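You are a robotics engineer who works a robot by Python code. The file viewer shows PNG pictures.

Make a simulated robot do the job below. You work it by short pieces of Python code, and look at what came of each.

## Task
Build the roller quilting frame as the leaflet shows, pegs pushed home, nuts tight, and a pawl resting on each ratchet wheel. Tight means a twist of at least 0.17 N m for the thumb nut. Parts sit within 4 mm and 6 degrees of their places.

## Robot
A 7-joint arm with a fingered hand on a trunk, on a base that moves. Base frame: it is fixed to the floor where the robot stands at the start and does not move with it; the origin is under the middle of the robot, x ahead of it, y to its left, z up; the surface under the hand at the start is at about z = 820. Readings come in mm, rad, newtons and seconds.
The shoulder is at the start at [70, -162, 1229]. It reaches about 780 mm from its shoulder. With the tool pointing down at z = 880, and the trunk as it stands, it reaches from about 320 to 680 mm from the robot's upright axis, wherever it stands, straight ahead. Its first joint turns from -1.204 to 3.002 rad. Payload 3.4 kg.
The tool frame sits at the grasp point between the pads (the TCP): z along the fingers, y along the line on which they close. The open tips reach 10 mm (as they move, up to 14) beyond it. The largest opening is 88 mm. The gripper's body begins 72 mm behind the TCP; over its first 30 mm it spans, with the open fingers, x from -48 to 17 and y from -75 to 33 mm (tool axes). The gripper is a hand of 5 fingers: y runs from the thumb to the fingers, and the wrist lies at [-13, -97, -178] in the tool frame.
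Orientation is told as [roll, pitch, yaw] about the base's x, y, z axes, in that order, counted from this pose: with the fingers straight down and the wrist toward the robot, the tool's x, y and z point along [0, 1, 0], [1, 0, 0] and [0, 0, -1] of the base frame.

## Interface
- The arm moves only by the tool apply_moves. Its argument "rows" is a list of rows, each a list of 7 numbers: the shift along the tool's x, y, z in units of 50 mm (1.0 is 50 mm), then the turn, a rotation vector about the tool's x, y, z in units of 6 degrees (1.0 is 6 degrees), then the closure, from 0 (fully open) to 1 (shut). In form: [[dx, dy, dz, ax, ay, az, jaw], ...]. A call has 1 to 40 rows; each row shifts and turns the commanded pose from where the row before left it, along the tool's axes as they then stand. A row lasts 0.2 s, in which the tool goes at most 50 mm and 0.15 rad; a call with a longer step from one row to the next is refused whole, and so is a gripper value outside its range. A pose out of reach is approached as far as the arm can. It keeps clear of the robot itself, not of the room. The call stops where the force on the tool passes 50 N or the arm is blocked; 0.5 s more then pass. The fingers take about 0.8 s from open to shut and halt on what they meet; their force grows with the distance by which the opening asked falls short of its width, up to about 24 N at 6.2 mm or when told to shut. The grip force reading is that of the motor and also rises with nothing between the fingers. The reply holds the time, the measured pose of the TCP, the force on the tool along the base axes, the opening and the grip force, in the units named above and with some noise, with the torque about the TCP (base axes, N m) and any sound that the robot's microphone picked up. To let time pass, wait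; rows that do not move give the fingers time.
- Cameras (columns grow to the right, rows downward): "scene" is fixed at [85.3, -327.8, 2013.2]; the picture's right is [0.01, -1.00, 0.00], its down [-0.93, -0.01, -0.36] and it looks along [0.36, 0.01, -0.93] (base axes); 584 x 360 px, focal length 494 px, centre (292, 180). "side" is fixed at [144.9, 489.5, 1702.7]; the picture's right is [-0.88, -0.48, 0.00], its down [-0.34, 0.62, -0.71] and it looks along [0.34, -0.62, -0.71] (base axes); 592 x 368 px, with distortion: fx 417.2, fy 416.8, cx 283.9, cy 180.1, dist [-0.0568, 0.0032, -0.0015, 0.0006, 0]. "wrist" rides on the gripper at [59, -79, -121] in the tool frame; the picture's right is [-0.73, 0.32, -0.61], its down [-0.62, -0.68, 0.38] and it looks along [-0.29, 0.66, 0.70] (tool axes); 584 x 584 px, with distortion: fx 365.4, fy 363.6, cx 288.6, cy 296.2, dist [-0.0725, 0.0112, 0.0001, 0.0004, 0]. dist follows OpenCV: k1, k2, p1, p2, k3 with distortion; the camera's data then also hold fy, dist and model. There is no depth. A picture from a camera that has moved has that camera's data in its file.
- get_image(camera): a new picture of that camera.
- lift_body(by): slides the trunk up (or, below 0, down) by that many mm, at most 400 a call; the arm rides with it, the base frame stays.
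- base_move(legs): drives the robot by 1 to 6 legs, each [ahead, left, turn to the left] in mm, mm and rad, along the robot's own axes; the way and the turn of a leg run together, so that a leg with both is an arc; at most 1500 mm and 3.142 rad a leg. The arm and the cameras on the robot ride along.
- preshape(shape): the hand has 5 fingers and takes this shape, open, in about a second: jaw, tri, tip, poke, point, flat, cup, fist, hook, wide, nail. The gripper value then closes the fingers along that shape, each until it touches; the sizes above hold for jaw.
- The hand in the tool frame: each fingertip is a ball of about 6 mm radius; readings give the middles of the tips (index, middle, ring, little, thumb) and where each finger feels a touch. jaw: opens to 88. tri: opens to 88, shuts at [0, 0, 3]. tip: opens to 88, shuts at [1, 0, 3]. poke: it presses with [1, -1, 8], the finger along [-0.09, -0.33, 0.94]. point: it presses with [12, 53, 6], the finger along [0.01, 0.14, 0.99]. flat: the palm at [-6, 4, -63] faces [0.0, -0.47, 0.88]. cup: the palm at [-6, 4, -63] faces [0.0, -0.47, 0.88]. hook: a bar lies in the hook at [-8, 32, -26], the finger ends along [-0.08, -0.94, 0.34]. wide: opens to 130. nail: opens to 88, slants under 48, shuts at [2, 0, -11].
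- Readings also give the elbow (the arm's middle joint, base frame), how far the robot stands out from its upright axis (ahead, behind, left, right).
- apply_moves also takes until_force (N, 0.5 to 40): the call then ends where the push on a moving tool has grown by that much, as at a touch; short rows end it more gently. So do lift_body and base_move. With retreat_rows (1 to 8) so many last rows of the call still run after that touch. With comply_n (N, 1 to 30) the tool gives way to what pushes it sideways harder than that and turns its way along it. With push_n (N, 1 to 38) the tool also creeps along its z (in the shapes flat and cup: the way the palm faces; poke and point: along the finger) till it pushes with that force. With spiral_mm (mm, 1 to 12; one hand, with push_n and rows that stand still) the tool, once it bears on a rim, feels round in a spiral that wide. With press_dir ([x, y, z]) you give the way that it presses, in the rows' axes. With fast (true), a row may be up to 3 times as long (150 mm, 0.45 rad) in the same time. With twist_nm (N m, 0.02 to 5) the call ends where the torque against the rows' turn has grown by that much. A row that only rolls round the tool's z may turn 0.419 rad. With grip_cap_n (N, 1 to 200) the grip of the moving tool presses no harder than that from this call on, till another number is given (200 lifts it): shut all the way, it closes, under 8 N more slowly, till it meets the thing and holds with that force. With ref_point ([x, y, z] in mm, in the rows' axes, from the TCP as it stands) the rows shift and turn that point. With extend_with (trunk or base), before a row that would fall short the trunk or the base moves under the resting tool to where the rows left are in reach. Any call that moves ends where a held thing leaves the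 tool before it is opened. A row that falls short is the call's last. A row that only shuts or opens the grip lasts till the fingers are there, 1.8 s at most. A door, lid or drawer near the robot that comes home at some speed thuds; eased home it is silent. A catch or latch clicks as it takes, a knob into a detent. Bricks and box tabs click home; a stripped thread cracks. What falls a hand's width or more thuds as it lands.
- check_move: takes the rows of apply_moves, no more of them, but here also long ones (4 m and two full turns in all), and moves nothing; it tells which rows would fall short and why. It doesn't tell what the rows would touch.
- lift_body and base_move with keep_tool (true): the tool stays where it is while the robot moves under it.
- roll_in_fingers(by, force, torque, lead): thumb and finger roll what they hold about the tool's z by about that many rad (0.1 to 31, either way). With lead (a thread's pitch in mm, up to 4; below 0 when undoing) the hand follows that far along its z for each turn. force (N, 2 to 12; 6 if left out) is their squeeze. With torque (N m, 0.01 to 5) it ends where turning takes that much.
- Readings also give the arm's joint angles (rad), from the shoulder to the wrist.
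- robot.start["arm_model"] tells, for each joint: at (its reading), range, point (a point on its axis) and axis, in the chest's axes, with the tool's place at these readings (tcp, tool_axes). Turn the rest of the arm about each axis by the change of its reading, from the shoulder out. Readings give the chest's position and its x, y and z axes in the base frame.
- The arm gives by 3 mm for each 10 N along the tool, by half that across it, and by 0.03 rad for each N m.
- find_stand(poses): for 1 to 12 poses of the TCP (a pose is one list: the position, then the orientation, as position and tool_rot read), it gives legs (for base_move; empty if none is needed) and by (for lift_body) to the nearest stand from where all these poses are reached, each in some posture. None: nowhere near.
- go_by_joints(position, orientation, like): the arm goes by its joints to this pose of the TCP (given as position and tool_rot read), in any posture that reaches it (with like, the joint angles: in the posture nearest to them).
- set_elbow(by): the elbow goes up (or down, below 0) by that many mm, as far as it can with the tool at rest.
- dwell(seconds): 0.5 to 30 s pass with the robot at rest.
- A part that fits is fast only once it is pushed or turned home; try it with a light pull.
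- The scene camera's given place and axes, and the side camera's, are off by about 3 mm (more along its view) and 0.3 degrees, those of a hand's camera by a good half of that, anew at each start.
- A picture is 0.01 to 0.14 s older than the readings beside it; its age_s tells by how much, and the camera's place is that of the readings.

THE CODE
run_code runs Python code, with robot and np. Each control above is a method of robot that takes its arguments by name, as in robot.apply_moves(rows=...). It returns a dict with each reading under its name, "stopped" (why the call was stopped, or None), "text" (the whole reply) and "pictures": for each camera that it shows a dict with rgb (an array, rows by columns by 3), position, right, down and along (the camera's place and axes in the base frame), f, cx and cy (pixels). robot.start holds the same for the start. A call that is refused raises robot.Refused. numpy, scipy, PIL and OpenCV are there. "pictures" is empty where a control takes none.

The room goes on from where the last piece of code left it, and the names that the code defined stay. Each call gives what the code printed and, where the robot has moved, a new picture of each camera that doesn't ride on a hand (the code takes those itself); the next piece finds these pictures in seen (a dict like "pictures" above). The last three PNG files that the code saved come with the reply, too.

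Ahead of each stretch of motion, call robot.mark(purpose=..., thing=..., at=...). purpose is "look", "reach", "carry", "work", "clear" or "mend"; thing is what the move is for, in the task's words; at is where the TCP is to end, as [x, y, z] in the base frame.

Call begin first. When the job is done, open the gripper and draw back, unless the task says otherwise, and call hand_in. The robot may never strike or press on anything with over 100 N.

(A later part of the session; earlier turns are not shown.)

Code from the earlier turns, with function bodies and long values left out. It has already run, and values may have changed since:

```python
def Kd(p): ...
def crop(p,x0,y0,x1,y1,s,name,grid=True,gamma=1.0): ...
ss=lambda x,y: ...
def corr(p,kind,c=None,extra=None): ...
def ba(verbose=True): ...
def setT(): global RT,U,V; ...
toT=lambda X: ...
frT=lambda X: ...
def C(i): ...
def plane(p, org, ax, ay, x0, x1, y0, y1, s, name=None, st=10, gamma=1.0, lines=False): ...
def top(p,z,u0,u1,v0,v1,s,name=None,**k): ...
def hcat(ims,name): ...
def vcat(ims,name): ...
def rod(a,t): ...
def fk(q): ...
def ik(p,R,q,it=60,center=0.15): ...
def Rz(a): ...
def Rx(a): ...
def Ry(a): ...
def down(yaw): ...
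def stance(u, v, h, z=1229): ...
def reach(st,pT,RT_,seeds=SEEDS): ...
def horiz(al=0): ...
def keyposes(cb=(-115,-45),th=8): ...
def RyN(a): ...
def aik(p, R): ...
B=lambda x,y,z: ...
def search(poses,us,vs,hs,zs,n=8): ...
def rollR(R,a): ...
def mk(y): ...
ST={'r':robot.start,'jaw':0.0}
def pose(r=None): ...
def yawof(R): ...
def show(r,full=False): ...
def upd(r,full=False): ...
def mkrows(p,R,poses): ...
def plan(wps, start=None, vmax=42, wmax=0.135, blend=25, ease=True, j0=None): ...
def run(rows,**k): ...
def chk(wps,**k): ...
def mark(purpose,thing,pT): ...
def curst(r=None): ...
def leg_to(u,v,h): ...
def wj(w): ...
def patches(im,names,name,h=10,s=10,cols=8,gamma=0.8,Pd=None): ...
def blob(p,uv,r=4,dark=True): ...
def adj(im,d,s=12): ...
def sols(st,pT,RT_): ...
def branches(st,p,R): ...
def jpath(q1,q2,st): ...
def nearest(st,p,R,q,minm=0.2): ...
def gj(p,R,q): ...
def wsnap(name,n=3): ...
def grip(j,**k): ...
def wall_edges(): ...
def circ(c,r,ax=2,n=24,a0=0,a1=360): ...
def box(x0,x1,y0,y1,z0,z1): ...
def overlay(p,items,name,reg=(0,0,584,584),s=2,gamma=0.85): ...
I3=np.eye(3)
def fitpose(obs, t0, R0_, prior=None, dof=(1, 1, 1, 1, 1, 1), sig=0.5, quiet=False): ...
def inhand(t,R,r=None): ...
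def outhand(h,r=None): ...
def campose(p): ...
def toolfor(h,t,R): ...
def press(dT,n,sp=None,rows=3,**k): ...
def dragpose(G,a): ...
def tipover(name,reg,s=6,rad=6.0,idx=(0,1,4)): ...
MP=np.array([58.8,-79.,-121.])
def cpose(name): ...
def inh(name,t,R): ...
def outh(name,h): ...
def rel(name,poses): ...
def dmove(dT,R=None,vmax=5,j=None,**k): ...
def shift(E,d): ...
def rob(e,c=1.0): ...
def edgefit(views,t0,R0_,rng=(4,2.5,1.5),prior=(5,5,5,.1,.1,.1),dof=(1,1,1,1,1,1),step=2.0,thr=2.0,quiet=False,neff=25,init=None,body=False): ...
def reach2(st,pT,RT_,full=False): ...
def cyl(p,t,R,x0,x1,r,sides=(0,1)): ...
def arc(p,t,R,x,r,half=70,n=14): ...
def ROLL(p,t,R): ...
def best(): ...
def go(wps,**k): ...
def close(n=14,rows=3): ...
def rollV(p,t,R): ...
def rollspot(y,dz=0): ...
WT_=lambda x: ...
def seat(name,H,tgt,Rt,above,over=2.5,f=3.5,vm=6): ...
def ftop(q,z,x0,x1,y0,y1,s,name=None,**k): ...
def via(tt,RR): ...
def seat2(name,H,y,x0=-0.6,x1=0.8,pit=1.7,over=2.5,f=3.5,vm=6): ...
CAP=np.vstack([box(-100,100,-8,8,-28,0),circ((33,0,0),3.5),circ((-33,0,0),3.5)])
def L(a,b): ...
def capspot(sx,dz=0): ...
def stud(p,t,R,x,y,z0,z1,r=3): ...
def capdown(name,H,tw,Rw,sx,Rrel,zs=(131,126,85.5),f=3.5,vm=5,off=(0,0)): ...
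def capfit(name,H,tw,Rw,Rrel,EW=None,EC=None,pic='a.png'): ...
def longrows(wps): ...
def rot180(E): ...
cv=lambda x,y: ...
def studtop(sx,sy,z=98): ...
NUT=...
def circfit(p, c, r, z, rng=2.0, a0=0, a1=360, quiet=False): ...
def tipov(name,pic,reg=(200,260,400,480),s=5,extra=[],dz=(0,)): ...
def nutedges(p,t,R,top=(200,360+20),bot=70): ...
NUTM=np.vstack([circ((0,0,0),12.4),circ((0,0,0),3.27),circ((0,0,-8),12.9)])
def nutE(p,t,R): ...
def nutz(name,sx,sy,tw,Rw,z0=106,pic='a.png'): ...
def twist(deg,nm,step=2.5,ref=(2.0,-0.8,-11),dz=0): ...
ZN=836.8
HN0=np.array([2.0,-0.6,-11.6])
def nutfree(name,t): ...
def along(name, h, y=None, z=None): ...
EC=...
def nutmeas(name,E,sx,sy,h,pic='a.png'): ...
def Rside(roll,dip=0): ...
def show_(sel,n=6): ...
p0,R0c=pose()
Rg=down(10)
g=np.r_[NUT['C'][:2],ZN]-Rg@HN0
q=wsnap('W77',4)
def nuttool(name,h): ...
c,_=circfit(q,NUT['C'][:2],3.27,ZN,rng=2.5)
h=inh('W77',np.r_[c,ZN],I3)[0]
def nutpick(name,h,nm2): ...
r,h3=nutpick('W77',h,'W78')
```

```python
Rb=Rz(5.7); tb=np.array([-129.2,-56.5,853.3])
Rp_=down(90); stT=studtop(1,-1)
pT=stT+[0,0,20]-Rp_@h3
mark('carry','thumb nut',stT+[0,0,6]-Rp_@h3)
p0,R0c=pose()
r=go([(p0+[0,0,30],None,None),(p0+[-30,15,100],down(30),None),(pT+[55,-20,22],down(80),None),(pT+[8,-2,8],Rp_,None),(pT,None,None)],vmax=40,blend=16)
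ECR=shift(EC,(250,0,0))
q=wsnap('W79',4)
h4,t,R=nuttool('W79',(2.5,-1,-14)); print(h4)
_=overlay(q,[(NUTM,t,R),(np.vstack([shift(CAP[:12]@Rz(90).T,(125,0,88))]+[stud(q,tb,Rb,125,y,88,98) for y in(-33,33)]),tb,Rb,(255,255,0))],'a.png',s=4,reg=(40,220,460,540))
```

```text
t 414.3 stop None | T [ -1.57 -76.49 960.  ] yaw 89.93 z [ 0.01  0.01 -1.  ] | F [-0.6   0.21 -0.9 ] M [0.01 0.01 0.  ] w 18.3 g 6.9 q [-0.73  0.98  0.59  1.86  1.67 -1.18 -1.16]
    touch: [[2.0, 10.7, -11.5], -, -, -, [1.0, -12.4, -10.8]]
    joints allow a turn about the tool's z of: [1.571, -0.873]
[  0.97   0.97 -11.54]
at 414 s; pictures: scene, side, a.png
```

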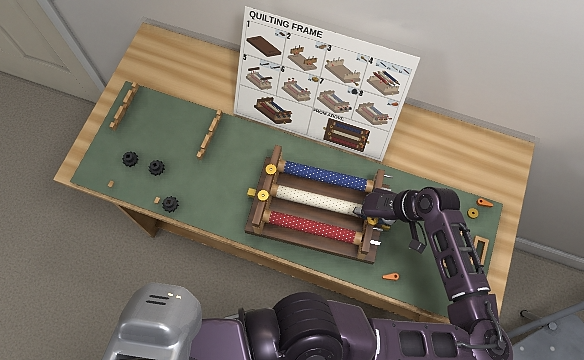

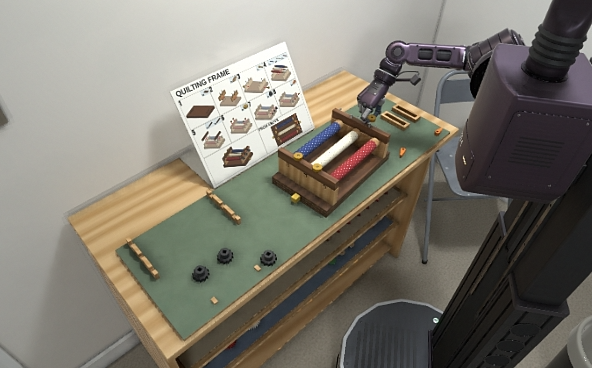

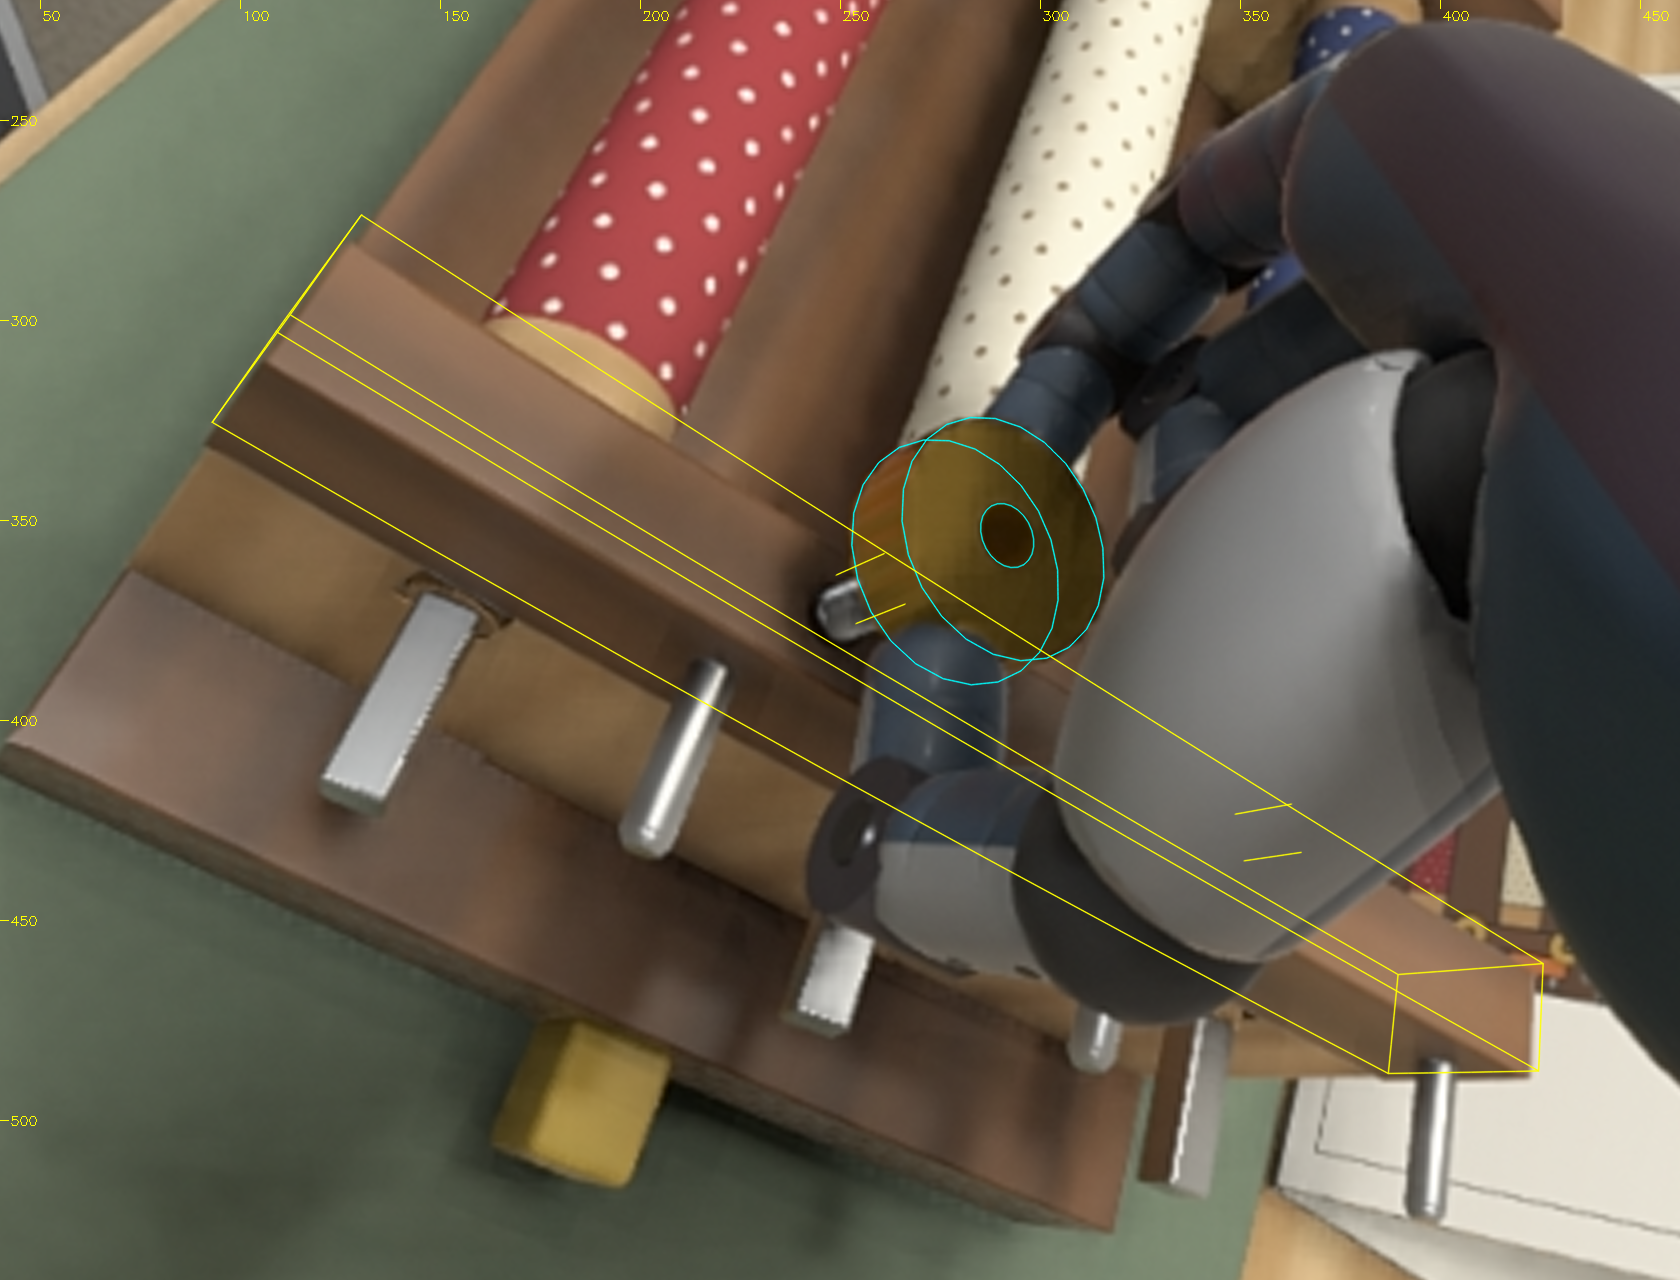

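```python
ECR=np.vstack([L((117,-98,88),(117,-45,88)),L((133,-98,88),(133,-50,88)),L((118,-100,88),(132,-100,88)),L((133,-100,85),(133,-100,62)),L((133,-100,58),(133,-100,5)),L((133,-98,60),(133,-76,60)),L((133,-56,60),(133,-20,60)),
  L((117,62,88),(117,85,88)),L((133,55,88),(133,97,88)),L((132,100,88),(122,100,88)),L((133,100,86),(133,100,20)),L((133,-98,0),(133,-70,0)),L((160,-98,0),(160,98,0)),L((135,-100,0),(158,-100,0))])
tw_,Rw_=edgefit([(q,ECR)],tb+[1.5,0,-1.5],Rb,rng=(6,4,2.5,1.5),step=0.8,body=True,dof=(1,1,1,0,0,1),prior=(4,4,3,.1,.1,.02))
s=inh('W79',tw_+Rw_@[125,-33,98],I3)[0]; print('stud in tool',s,'nut',h4)
its=[(NUTM,t,R),(np.vstack([ECR,circ((125,-33,88),3),stud(q,tw_,Rw_,125,-33,88,96)]),tw_,Rw_,(255,255,0))]
hcat([overlay(q,its,None,s=2.8,reg=(30,240,460,540),gamma=0.65),overlay(q,its,None,s=14,reg=(230,345,285,400),gamma=0.6)],'a.png')
```

```text
t [-130.6   -56.35  845.09] rpy [0.   0.   6.04] n 682 / 791 med 0.23 sd [0.14 0.18 0.41 0.   0.   0.06]
stud in tool [ 0.41  2.85 16.64] nut [  0.97   0.97 -11.54]
at 414 s; pictures: a.png
```

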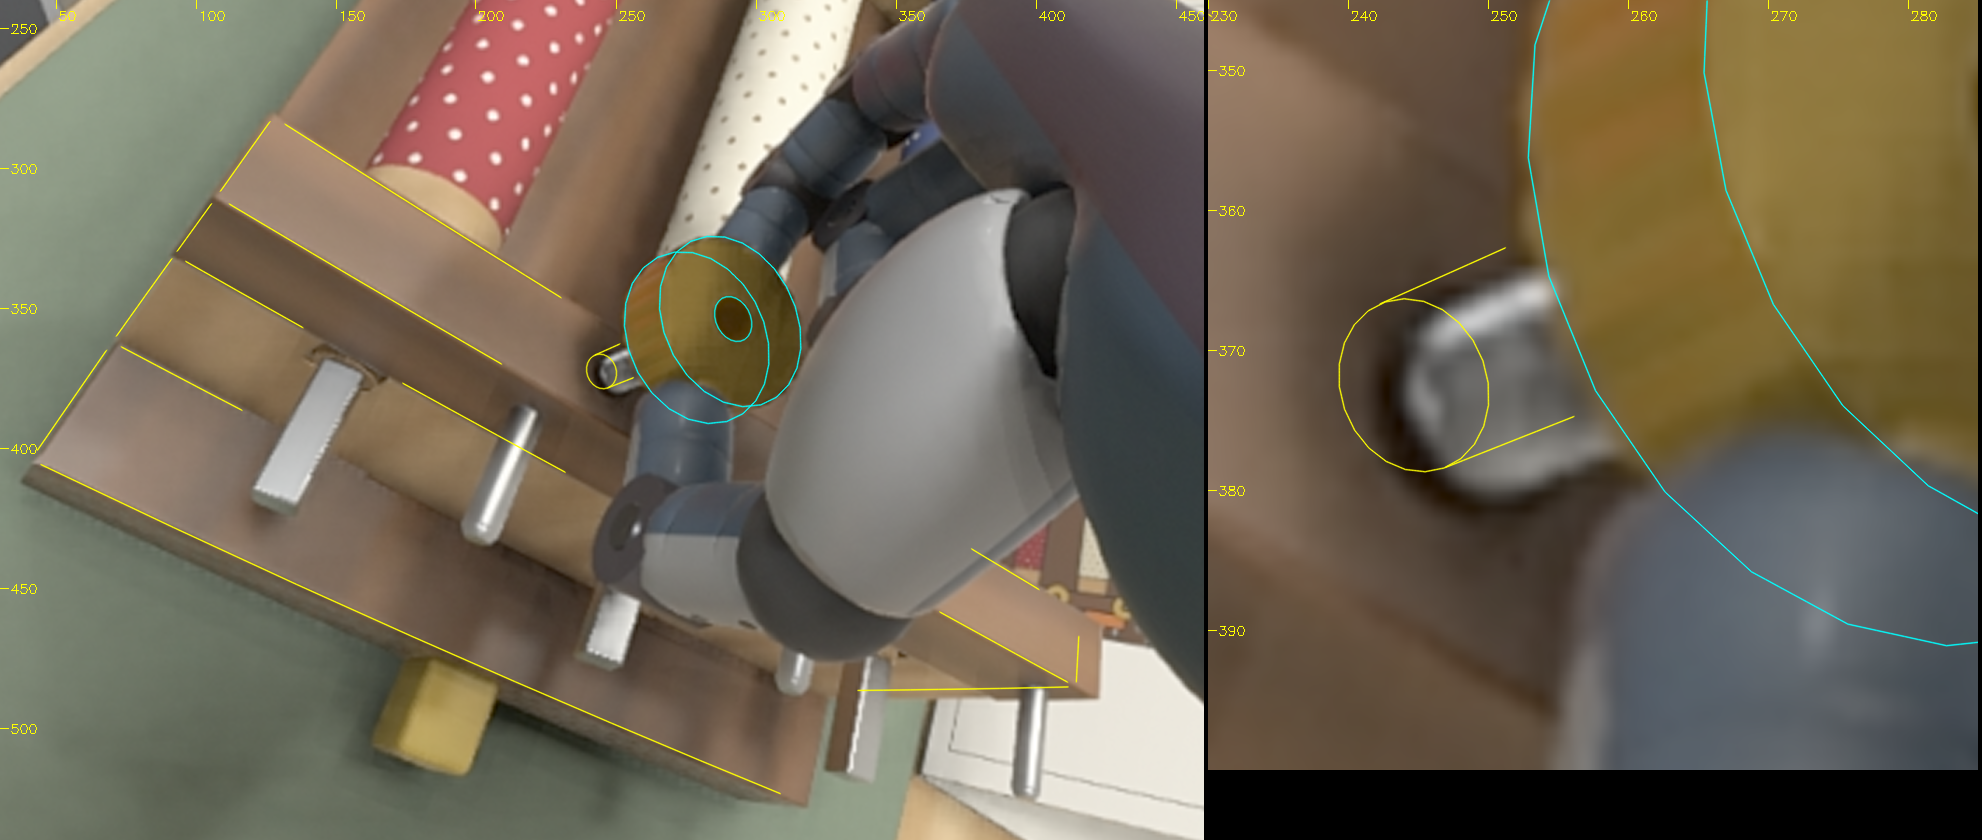

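```python
obs=[(q,(117,-100,88),(128,280)),(q,(133,-100,88),(106.25,310.5)),(q,(133,-100,0),(72.75,362.25)),(q,(160,-100,0),(41.5,405.75)),(q,(160,100,0),(318.25,528)),(q,(133,100,88),(422.75,489.25))]
tw_,Rw_=fitpose(obs,tb,Rb)
tw_,Rw_=edgefit([(q,np.vstack([ECR,stud(q,tw_,Rw_,125,-33,88.5,93)]))],tw_,Rw_,rng=(2.5,1.5),step=0.8,body=True,prior=(4,4,3,.02,.02,.02))
s=inh('W79',tw_+Rw_@[125,-33,98],I3)[0]; print('stud in tool',s,'nut',h4, inh('W79',tw_,Rw_)[1][:,2])
its=[(NUTM,t,R),(np.vstack([ECR,circ((125,-33,88),3),stud(q,tw_,Rw_,125,-33,88,96)]),tw_,Rw_,(255,255,0))]
hcat([overlay(q,its,None,s=2.8,reg=(30,240,460,540),gamma=0.65),overlay(q,its,None,s=14,reg=(230,345,285,400),gamma=0.6)],'a.png')
T79=(tw_,Rw_)
```

```text
t [-129.35  -54.66  852.02] rot [0.83 0.63 5.82] res [-0.4  0.6  0.3 -0.7 -1.   0.5  0.7 -0.2 -1.1 -0.2  0.9  0.1]
t [-129.82  -55.28  852.76] rpy [0.7  1.05 5.83] n 784 / 801 med 0.24 sd [0.1  0.33 0.62 0.18 0.12 0.08]
stud in tool [ 0.77  0.23 11.71] nut [  0.97   0.97 -11.54] [ 0.   -0.02 -1.  ]
at 414 s; pictures: a.png
```

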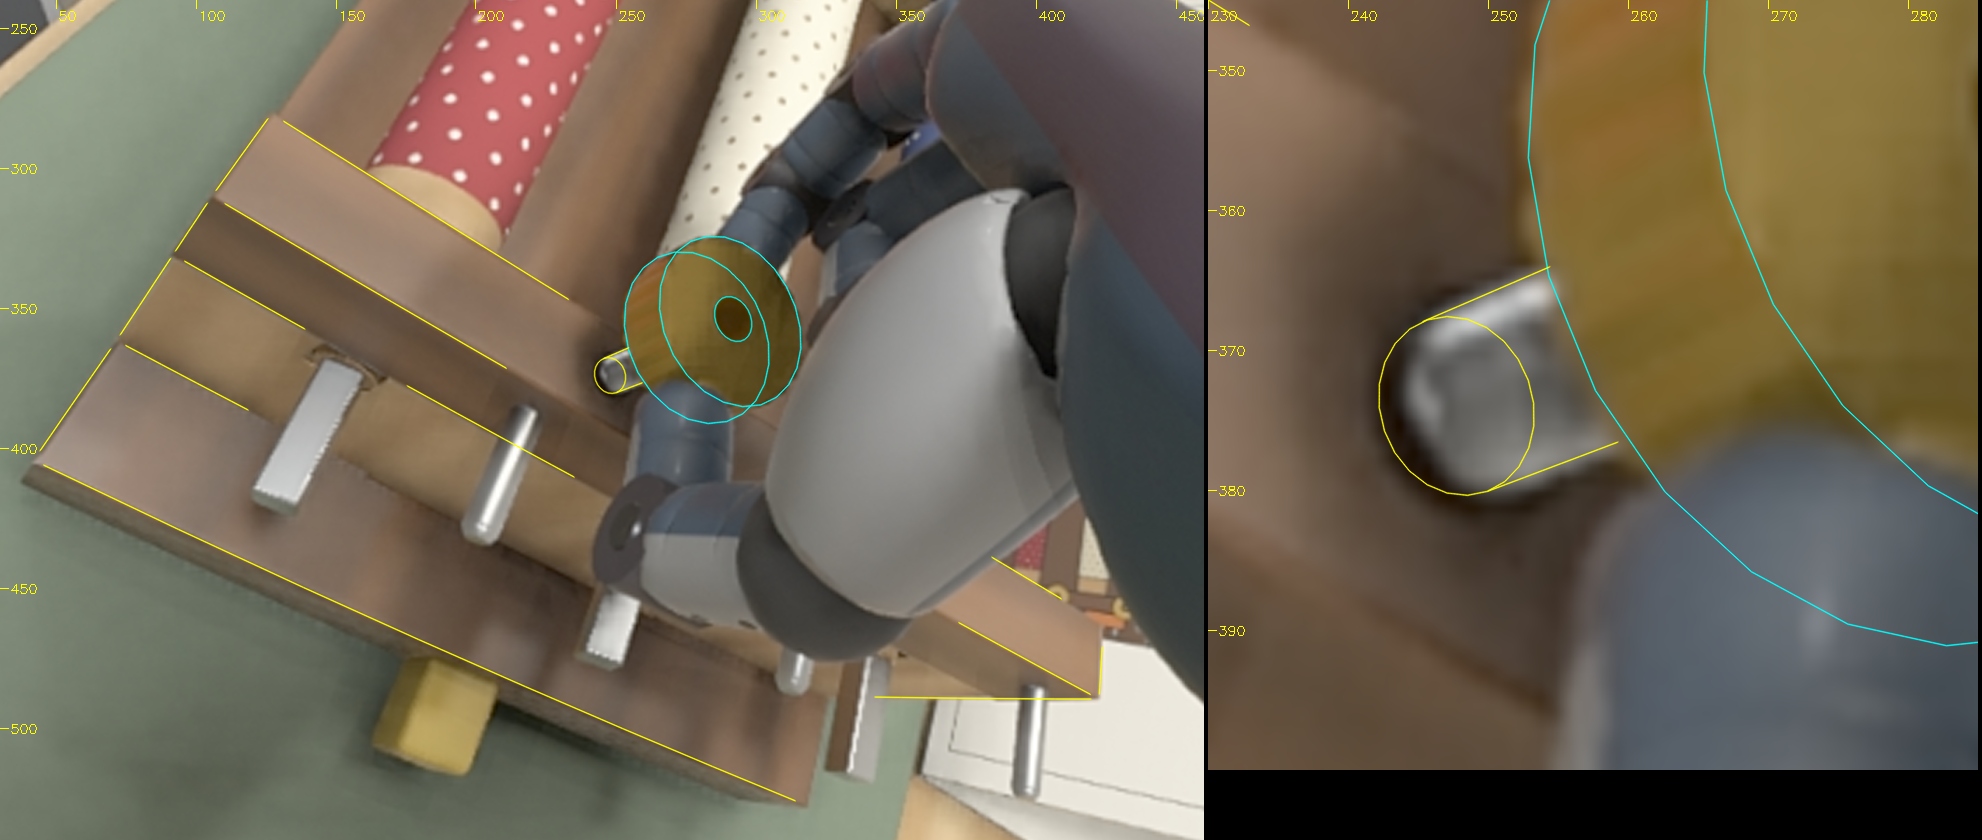

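```python
z0=pose()[0][2]
rows=[[-0.6/50,-0.1/50,3/50,0,0,0,1.0]]+[[0,0,3/50,0,0,0,1.0]]*2+[[0,0,1.5/50,0,0,0,1.0]]*6
r=run(rows,until_force=2.5)
print('dz',z0-pose()[0][2])
def nutmeasR(name,E,sy,h,T0,pic='a.png'):
    q=wsnap(name,4)
    h2,t,R=nuttool(name,h)
    tw_,Rw_=edgefit([(q,E)],T0[0],T0[1],rng=(6,4,2.5,1.5),step=0.8,body=True,prior=(3,3,2,.01,.01,.01),quiet=True)
    s=inh(name,tw_+Rw_@[125,33*sy,98],I3)[0]
    print('nut top in tool',h2,'axis',inh(name,t,R)[1][:,2]-[-0.025,0.013,0],'stud top',s,'nut top over stud top %.1f'%(s[2]-h2[2]))
    a=overlay(q,[(NUTM,t,R),(np.vstack([E,circ((125,33*sy,88),3)]),tw_,Rw_,(255,255,0))],None,s=2.4,reg=(30,220,460,540),gamma=0.65)
    hcat([a,crop(q,225,305,335,415,7,None,gamma=0.55)],pic); return h2,s
h2,s=nutmeasR('W80',ECR,-1,(2.5,-1,-14),T79)
```

```text
t 416.9 stop None | T [  0.85 -75.23 940.6 ] yaw 89.88 z [ 0.    0.01 -1.  ] | F [-1.28  1.57 -0.9 ] M [-0.02 -0.01  0.  ] w 18.8 g 6.9 q [-0.69  0.97  0.53  1.81  1.66 -1.16 -1.2 ]
    touch: [[2.1, 12.0, -11.4], -, -, -, [2.3, -12.2, -12.5]]
    joints allow a turn about the tool's z of: [1.745, -0.873]
dz 19.399999999999977
nut top in tool [  1.35   0.4  -12.23] axis [ 0.01 -0.   -1.  ] stud top [ 2.68 -0.55 -7.19] nut top over stud top 5.0
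at 417 s; pictures: scene, side, a.png
```

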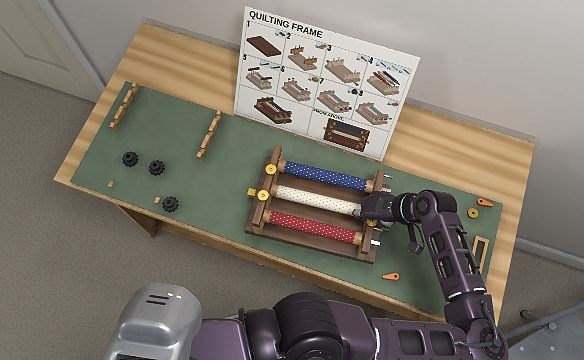

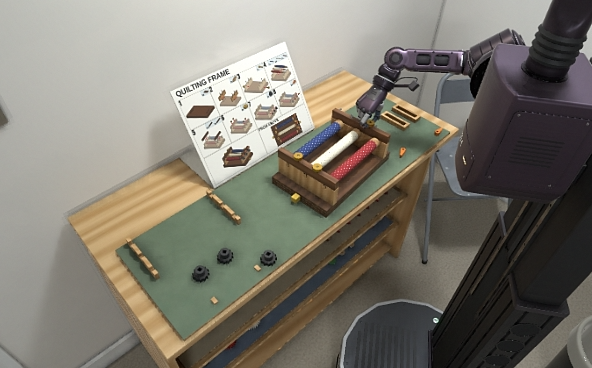

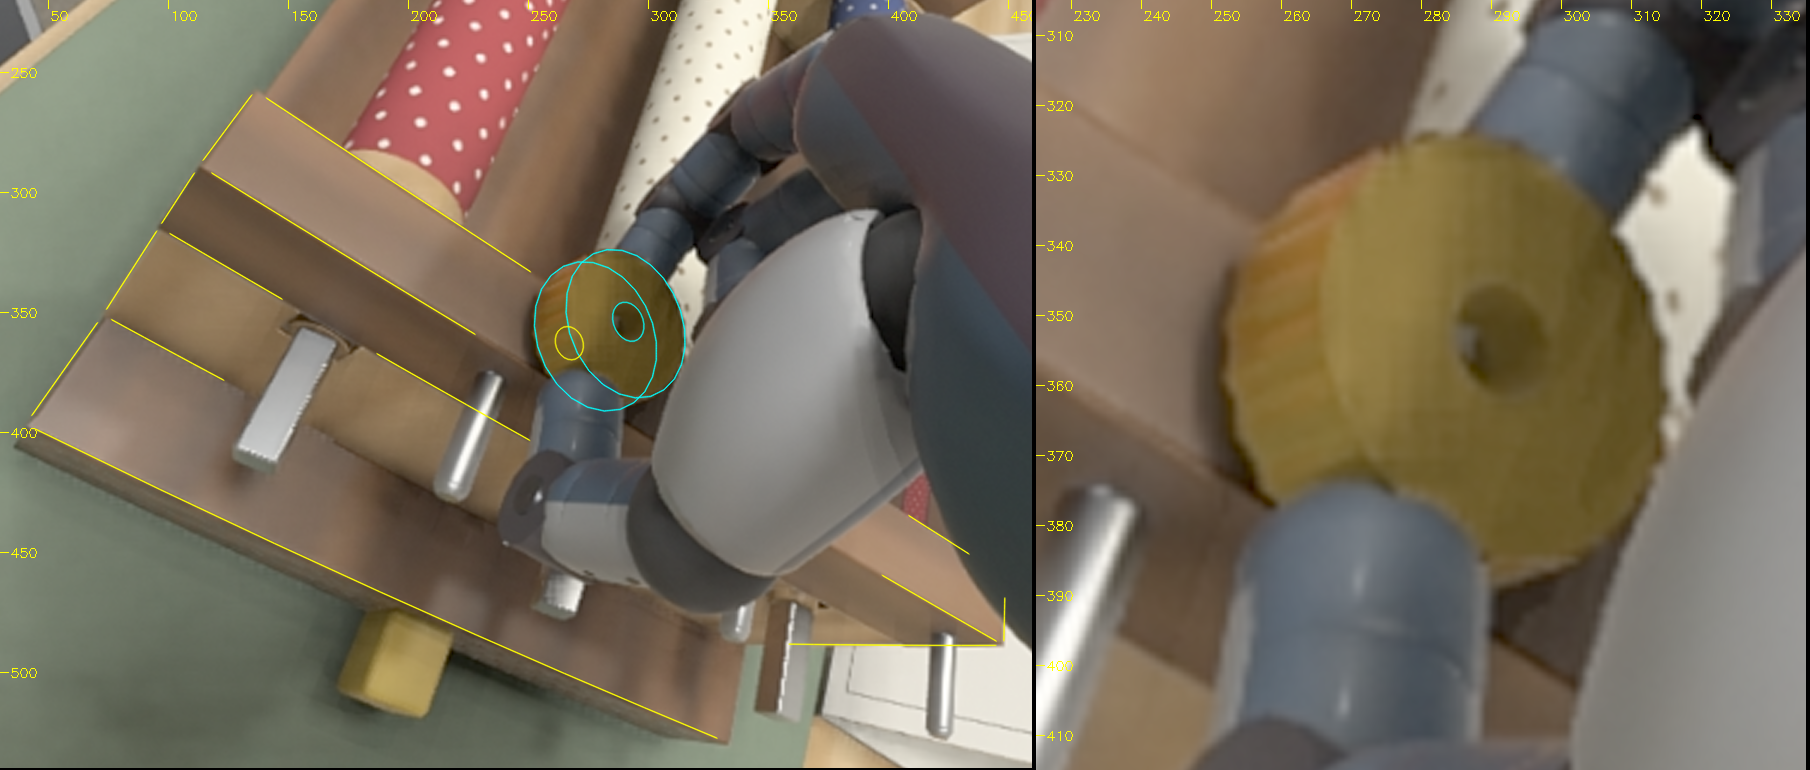

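```python
mark('work','thumb nut',pose()[0]-[0,0,4])
r=robot.roll_in_fingers(by=15.0,force=7,lead=1.6); upd(r); ST['jaw']=wj(26)
h2,s=nutmeasR('W81',ECR,-1,(2.5,-1,-14),T79)
```

```text
t 466.5 stop None | T [ -1.09 -76.64 939.7 ] yaw 89.88 z [ 0.    0.01 -1.  ] | F [-0.13  0.38 -0.9 ] M [ 0.03  0.   -0.01] w 25.3 g 0.1 q [-0.69  0.96  0.52  1.81  1.66 -1.15 -1.21]
    fingers rolled: 14.975
    strokes: 25
nut top in tool [-0.77  3.87 -7.52] axis [ 0.18 -0.14 -0.98] stud top [  1.1    0.13 -10.54] nut top over stud top -3.0
at 466 s; pictures: scene, side, a.png
```

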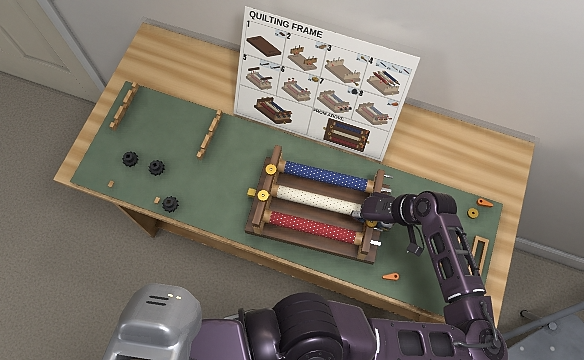

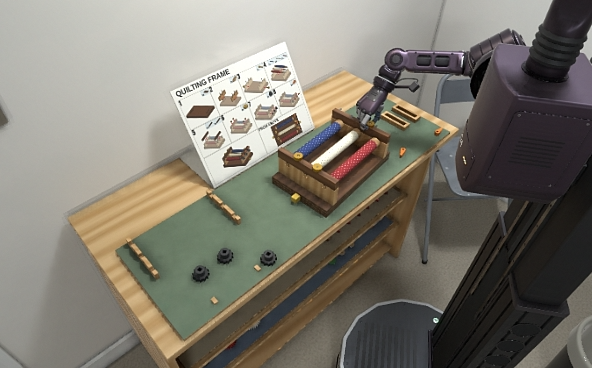

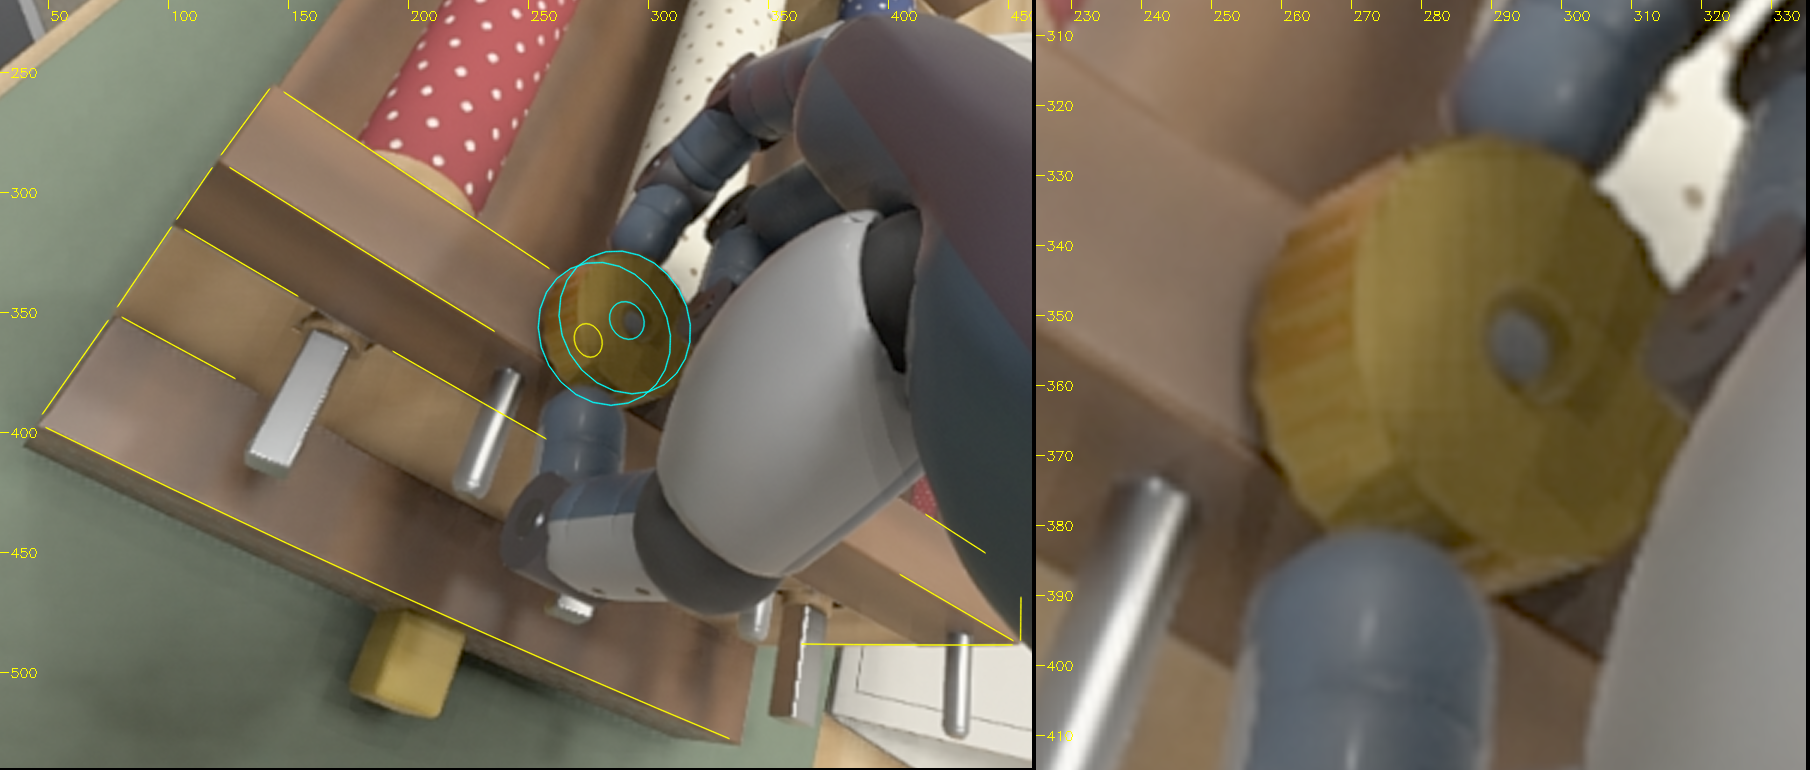

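```python
r=robot.roll_in_fingers(by=2.0,force=9,lead=1.0); upd(r); ST['jaw']=wj(26)
q=wsnap('W82',3)
r=upd(robot.apply_moves(rows=[[0,0,0,0,0,0,1.0]]*2,grip_cap_n=20)); ST['jaw']=1
r=twist(65,0.24,ref=(1.3,-0.3,-11))
q=wsnap('W83',3)
hcat([crop(C(n),230,305,335,415,8,None,gamma=0.6) for n in('W82','W83')],'a.png')
```

```text
t 477.3 stop it turns too hard, or the strokes slip, at about 0.20 N m | T [  0.32 -75.2  937.9 ] yaw 89.99 z [ 0.    0.01 -1.  ] | F [0.44 0.26 0.8 ] M [-0.02 -0.02  0.  ] w 26.5 g 0.0 q [-0.69  0.96  0.52  1.8   1.66 -1.15 -1.21]
    mean force: [0.57, 0.18, 0.25]
    fingers rolled: 1.815
    strokes: 4
    stopped: it turns too hard, or the strokes slip, at about 0.20 N m
t 478.6 stop None | T [  1.04 -77.6  936.7 ] yaw 89.82 z [ 0.    0.01 -1.  ] | F [-0.75 -3.33 -0.4 ] M [ 0.01 -0.02 -0.01] w 18.3 g 8.9 q [-0.69  0.96  0.52  1.8   1.66 -1.15 -1.21]
    mean force: [-0.24, 0.47, 0.11]
    touch: [[2.5, 12.5, -11.0], -, -, -, [0.4, -10.9, -12.2]]
    joints allow a turn about the tool's z of: [1.745, -1.047]
t 483.8 stop stopped in row 16: the torque grew by the amount asked; the commanded pose is now the measured one | T [  1.15 -76.71 937.9 ] yaw 52.58 z [-0.    0.01 -1.  ] | F [-0.33  1.26  0.3 ] M [0.02 0.04 0.27] w 17.0 g 19.6 q [-0.79  0.77  0.61  2.04  1.22 -0.93 -0.46]
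    touch: [[3.8, 11.2, -11.1], -, -, -, [3.3, -12.0, -11.3]]
    joints allow a turn about the tool's z of: [1.047, -1.571]
    stopped in row 16: the torque grew by the amount asked; the commanded pose is now the measured one
turned 37.24225668350352 torque [0.03, -0.03, 0.27] [6.1, 13.3, -10.5] [1.8, -15.0, -10.8]
at 484 s; pictures: scene, side, a.png
```

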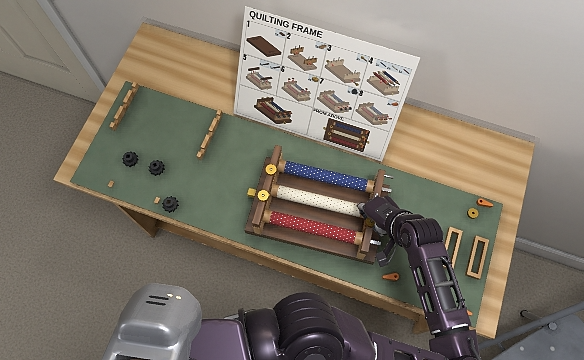

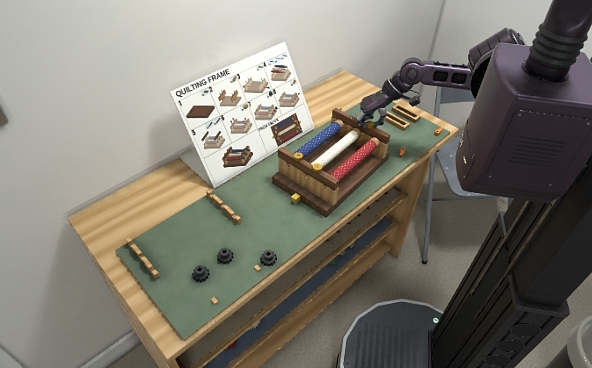

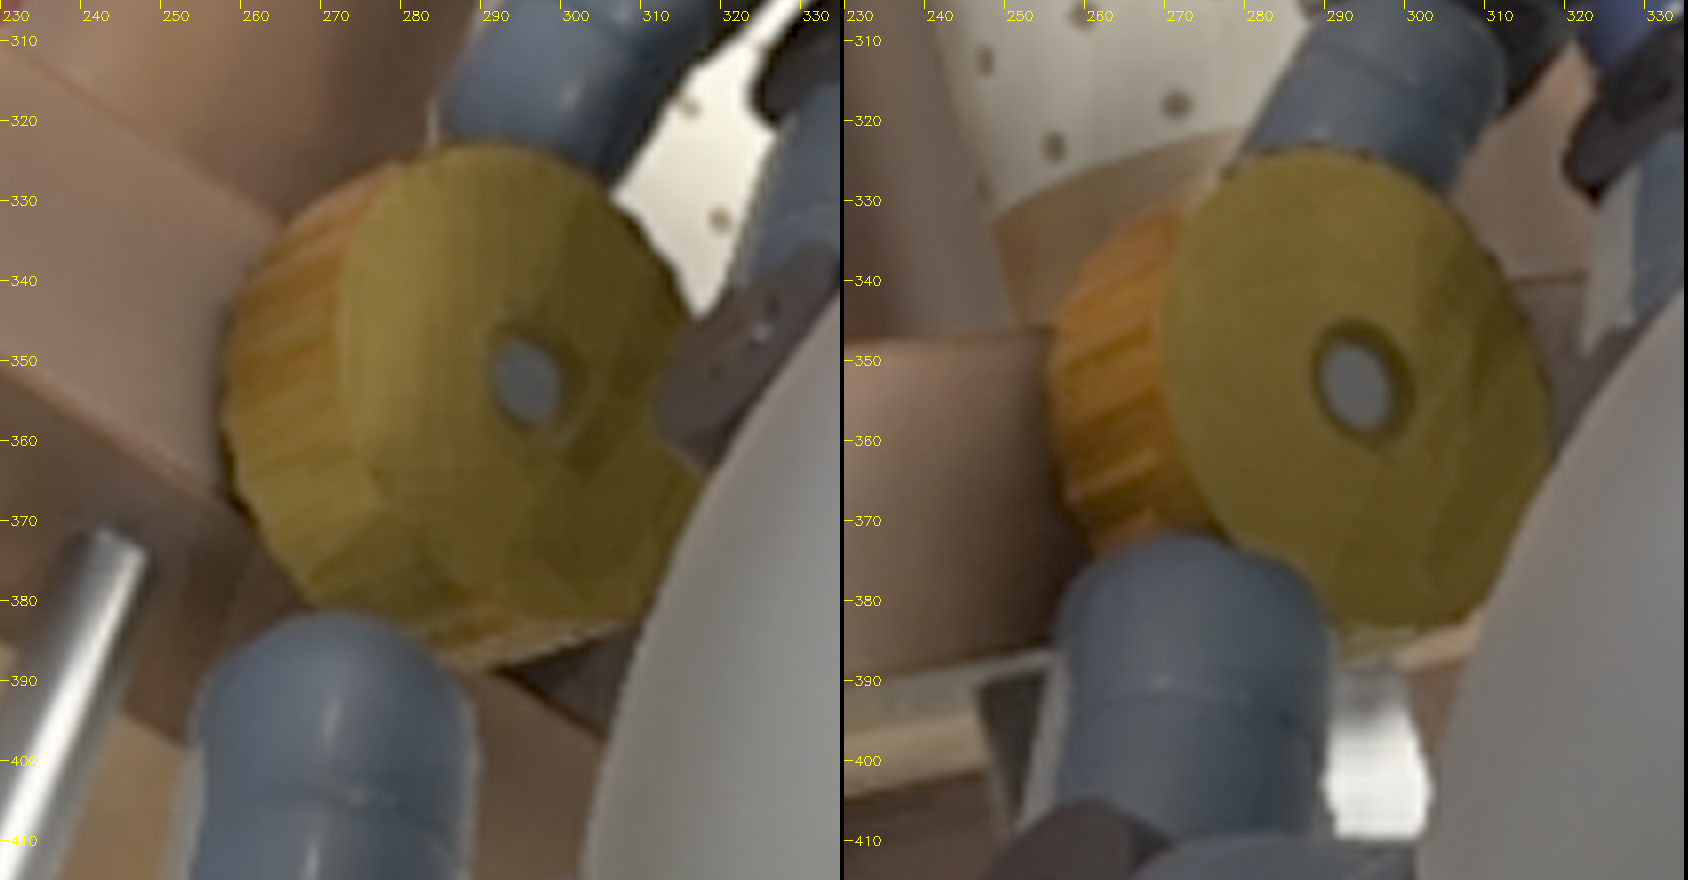

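```python
p0,R0c=pose()
Rg=down(-72); g=np.r_[NUT['D'][:2],ZN]-Rg@HN0
w=[(p0+[0,0,24],None,wj(36)),(p0+[50,25,40],down(35),None),(g+[-40,-20,85],down(-55),wj(38)),(g+[-3,-2,45],Rg,None),(g+[0,0,22],None,None)]
rows,_=plan(w,vmax=42,blend=14); print(robot.check_move(rows=rows)['text'][:200])
mark('clear','thumb nut',p0+[0,0,35])
r=run([[0,0,0,0,0,0,wj(29)]])
mark('reach','thumb nut',g)
r=go(w,vmax=42,blend=14)
q=wsnap('W84',4)
c,_=circfit(q,NUT['D'][:2],3.27,ZN,rng=3); h=inh('W84',np.r_[c,ZN],I3)[0]; print(h, nuttool('W84',h)[0])
_=overlay(q,[(NUTM,np.r_[c,ZN],I3)],'a.png',s=2)
```

```text
every row is in reach
fingertips at the last pose, as now bent (base frame): [[452.0, -786.0, 859.0], [440.0, -770.0, 897.0], [425.0, -768.0, 903.0], [416.0, -766.0, 907.0], [449.0, -757.0, 860.0]]
t 485.1 stop None | T [  1.44 -76.93 937.7 ] yaw 52.23 z [-0.01  0.01 -1.  ] | F [ 0.47  0.16 -0.4 ] M [-0.01 -0.01  0.03] w 30.3 g 0.0 q [-0.79  0.76  0.61  2.04  1.21 -0.93 -0.45]
    mean force: [0.19, 0.24, 0.4]
    joints allow a turn about the tool's z of: [1.047, -1.571]
t 489.5 stop None | T [237.74  65.65 847.3 ] yaw -71.87 z [ 0. -0. -1.] | F [ 0.23 -0.66  0.1 ] M [-0.01 -0.01 -0.01] w 37.8 g 0.0 q [ 0.11  0.67  0.63  0.93 -0.15 -1.17  1.18]
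    joints allow a turn about the tool's z of: [0.524, -1.222]
c [237.36  64.41] r 3.25 med 0.07 72
[-1.62  0.67 10.27] [-2.04  1.05 11.02]
at 490 s; pictures: scene, side, a.png
```

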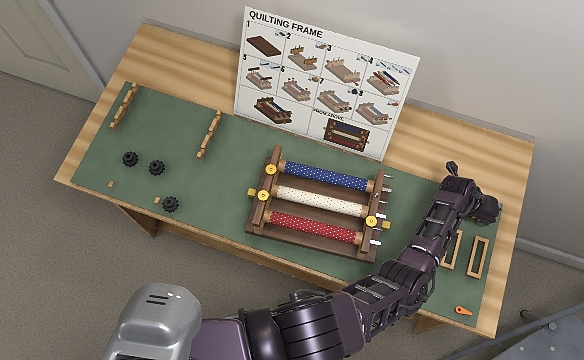

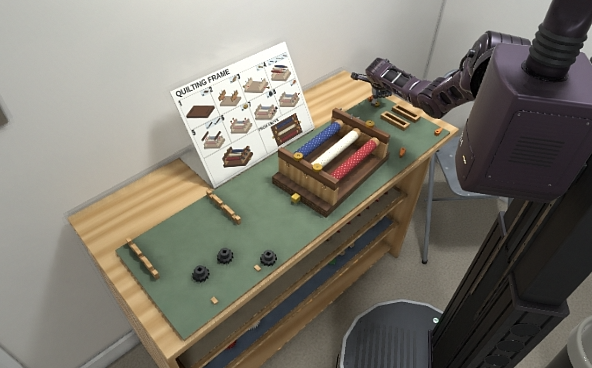

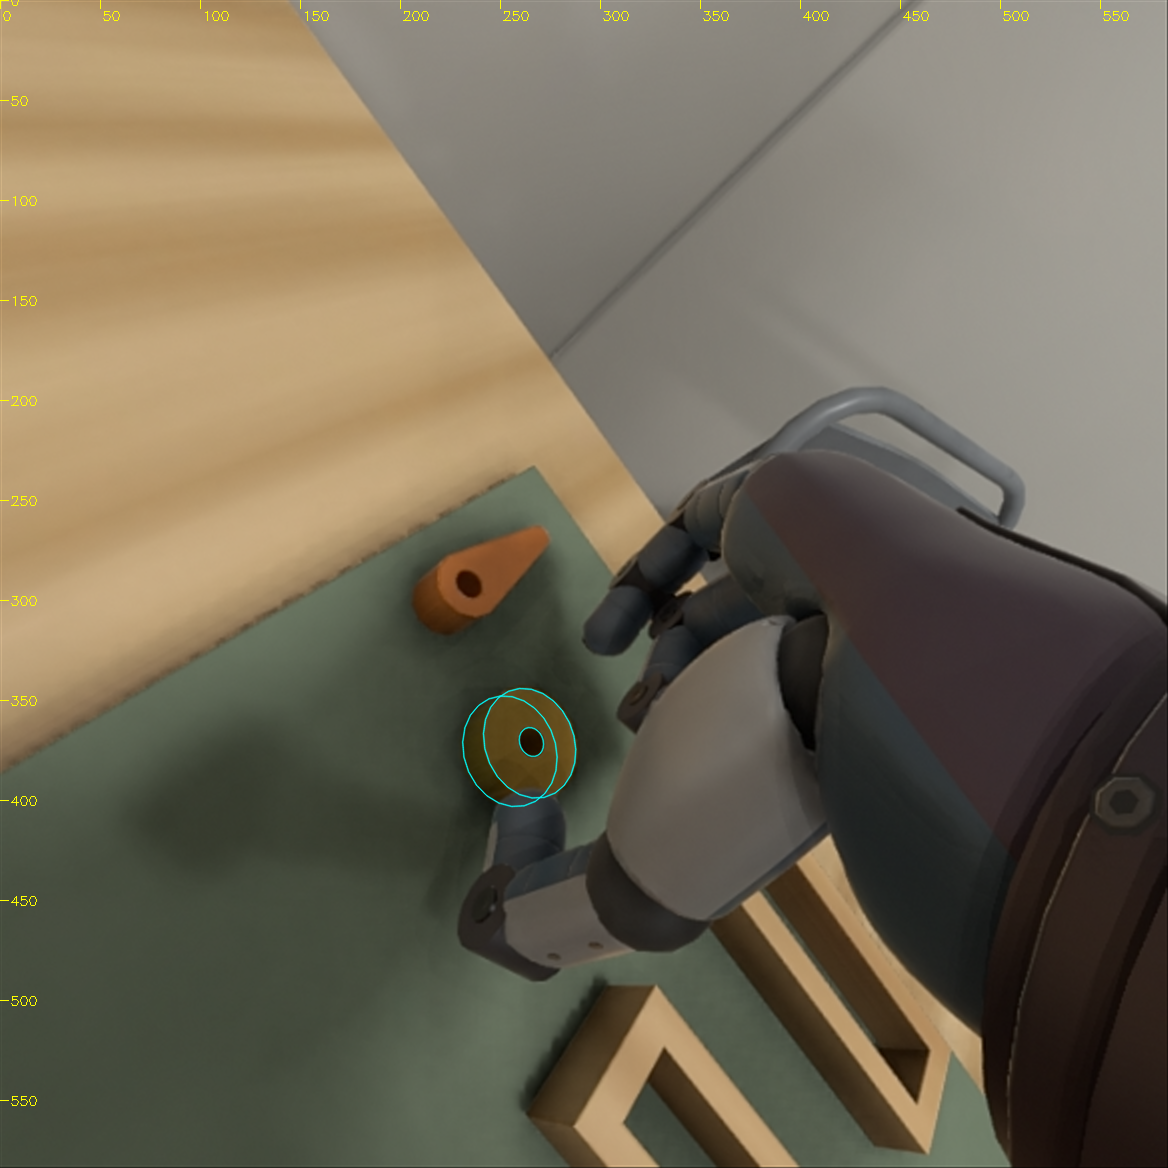

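```python
r,h3=nutpick('W84',(h+nuttool('W84',h)[0])/2,'W85')
assert 16<r['width']<23
Rp_=down(90); stT=studtop(1,1)
pT=stT+[0,0,20]-Rp_@h3
mark('carry','thumb nut',stT+[0,0,6]-Rp_@h3)
p0,R0c=pose()
r=go([(p0+[0,0,30],None,None),(p0+[-35,-25,100],down(-45),None),(pT+[60,0,24],down(70),None),(pT+[8,0,8],Rp_,None),(pT,None,None)],vmax=40,blend=16)
q=wsnap('W86',4)
h4,t,R=nuttool('W86',(2.5,-1,-14)); print(h4)
_=overlay(q,[(NUTM,t,R),(np.vstack([shift(CAP[:12]@Rz(90).T,(125,0,88))]+[stud(q,tb,Rb,125,y,88,98) for y in(-33,33)]),tb,Rb,(255,255,0))],'b.png',s=4,reg=(0,220,420,560))
```

```text
t 490.8 stop None | T [240.31  61.57 824.3 ] yaw -71.70 z [-0. -0. -1.] | F [ 0.07 -0.19  0.  ] M [ 0.02 -0.   -0.01] w 34.5 g 0.1 q [ 0.13  0.66  0.61  0.83 -0.17 -1.08  1.21]
    touch: [[3.1, 21.0, -3.5], -, -, -, -]
    joints allow a turn about the tool's z of: [0.349, -1.047]
before closing [  1.3    0.73 -10.44] [1.1, 23.2, -9.7] [1.0, -24.4, -12.0]
t 492.5 stop None | T [240.37  62.01 824.  ] yaw -71.70 z [-0. -0. -1.] | F [ 0.84 -1.19  1.6 ] M [-0.01  0.01 -0.01] w 19.5 g 7.0 q [ 0.14  0.66  0.61  0.82 -0.17 -1.08  1.21]
    mean force: [-0.12, 0.01, 0.64]
    touch: [[2.4, 11.1, -11.3], -, -, -, [1.6, -10.9, -11.3]]
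    joints allow a turn about the tool's z of: [0.349, -1.047]
held [  1.49   1.27 -11.54] [1.9, 15.0, -11.3] [2.0, -16.2, -12.0]
t 497.7 stop None | T [ -9.26  -9.53 957.8 ] yaw 89.88 z [ 0.01 -0.   -1.  ] | F [-0.53 -0.29 -1.2 ] M [-0.   -0.02  0.07] w 18.2 g 7.3 q [-0.4   1.14  0.29  1.58  1.77 -1.17 -1.24]
    touch: [[1.7, 10.4, -11.1], -, -, -, [2.4, -11.0, -11.9]]
    joints allow a turn about the tool's z of: [1.745, -0.524]
[  1.39   1.67 -10.16]
at 498 s; pictures: scene, side, a.png, b.png
```

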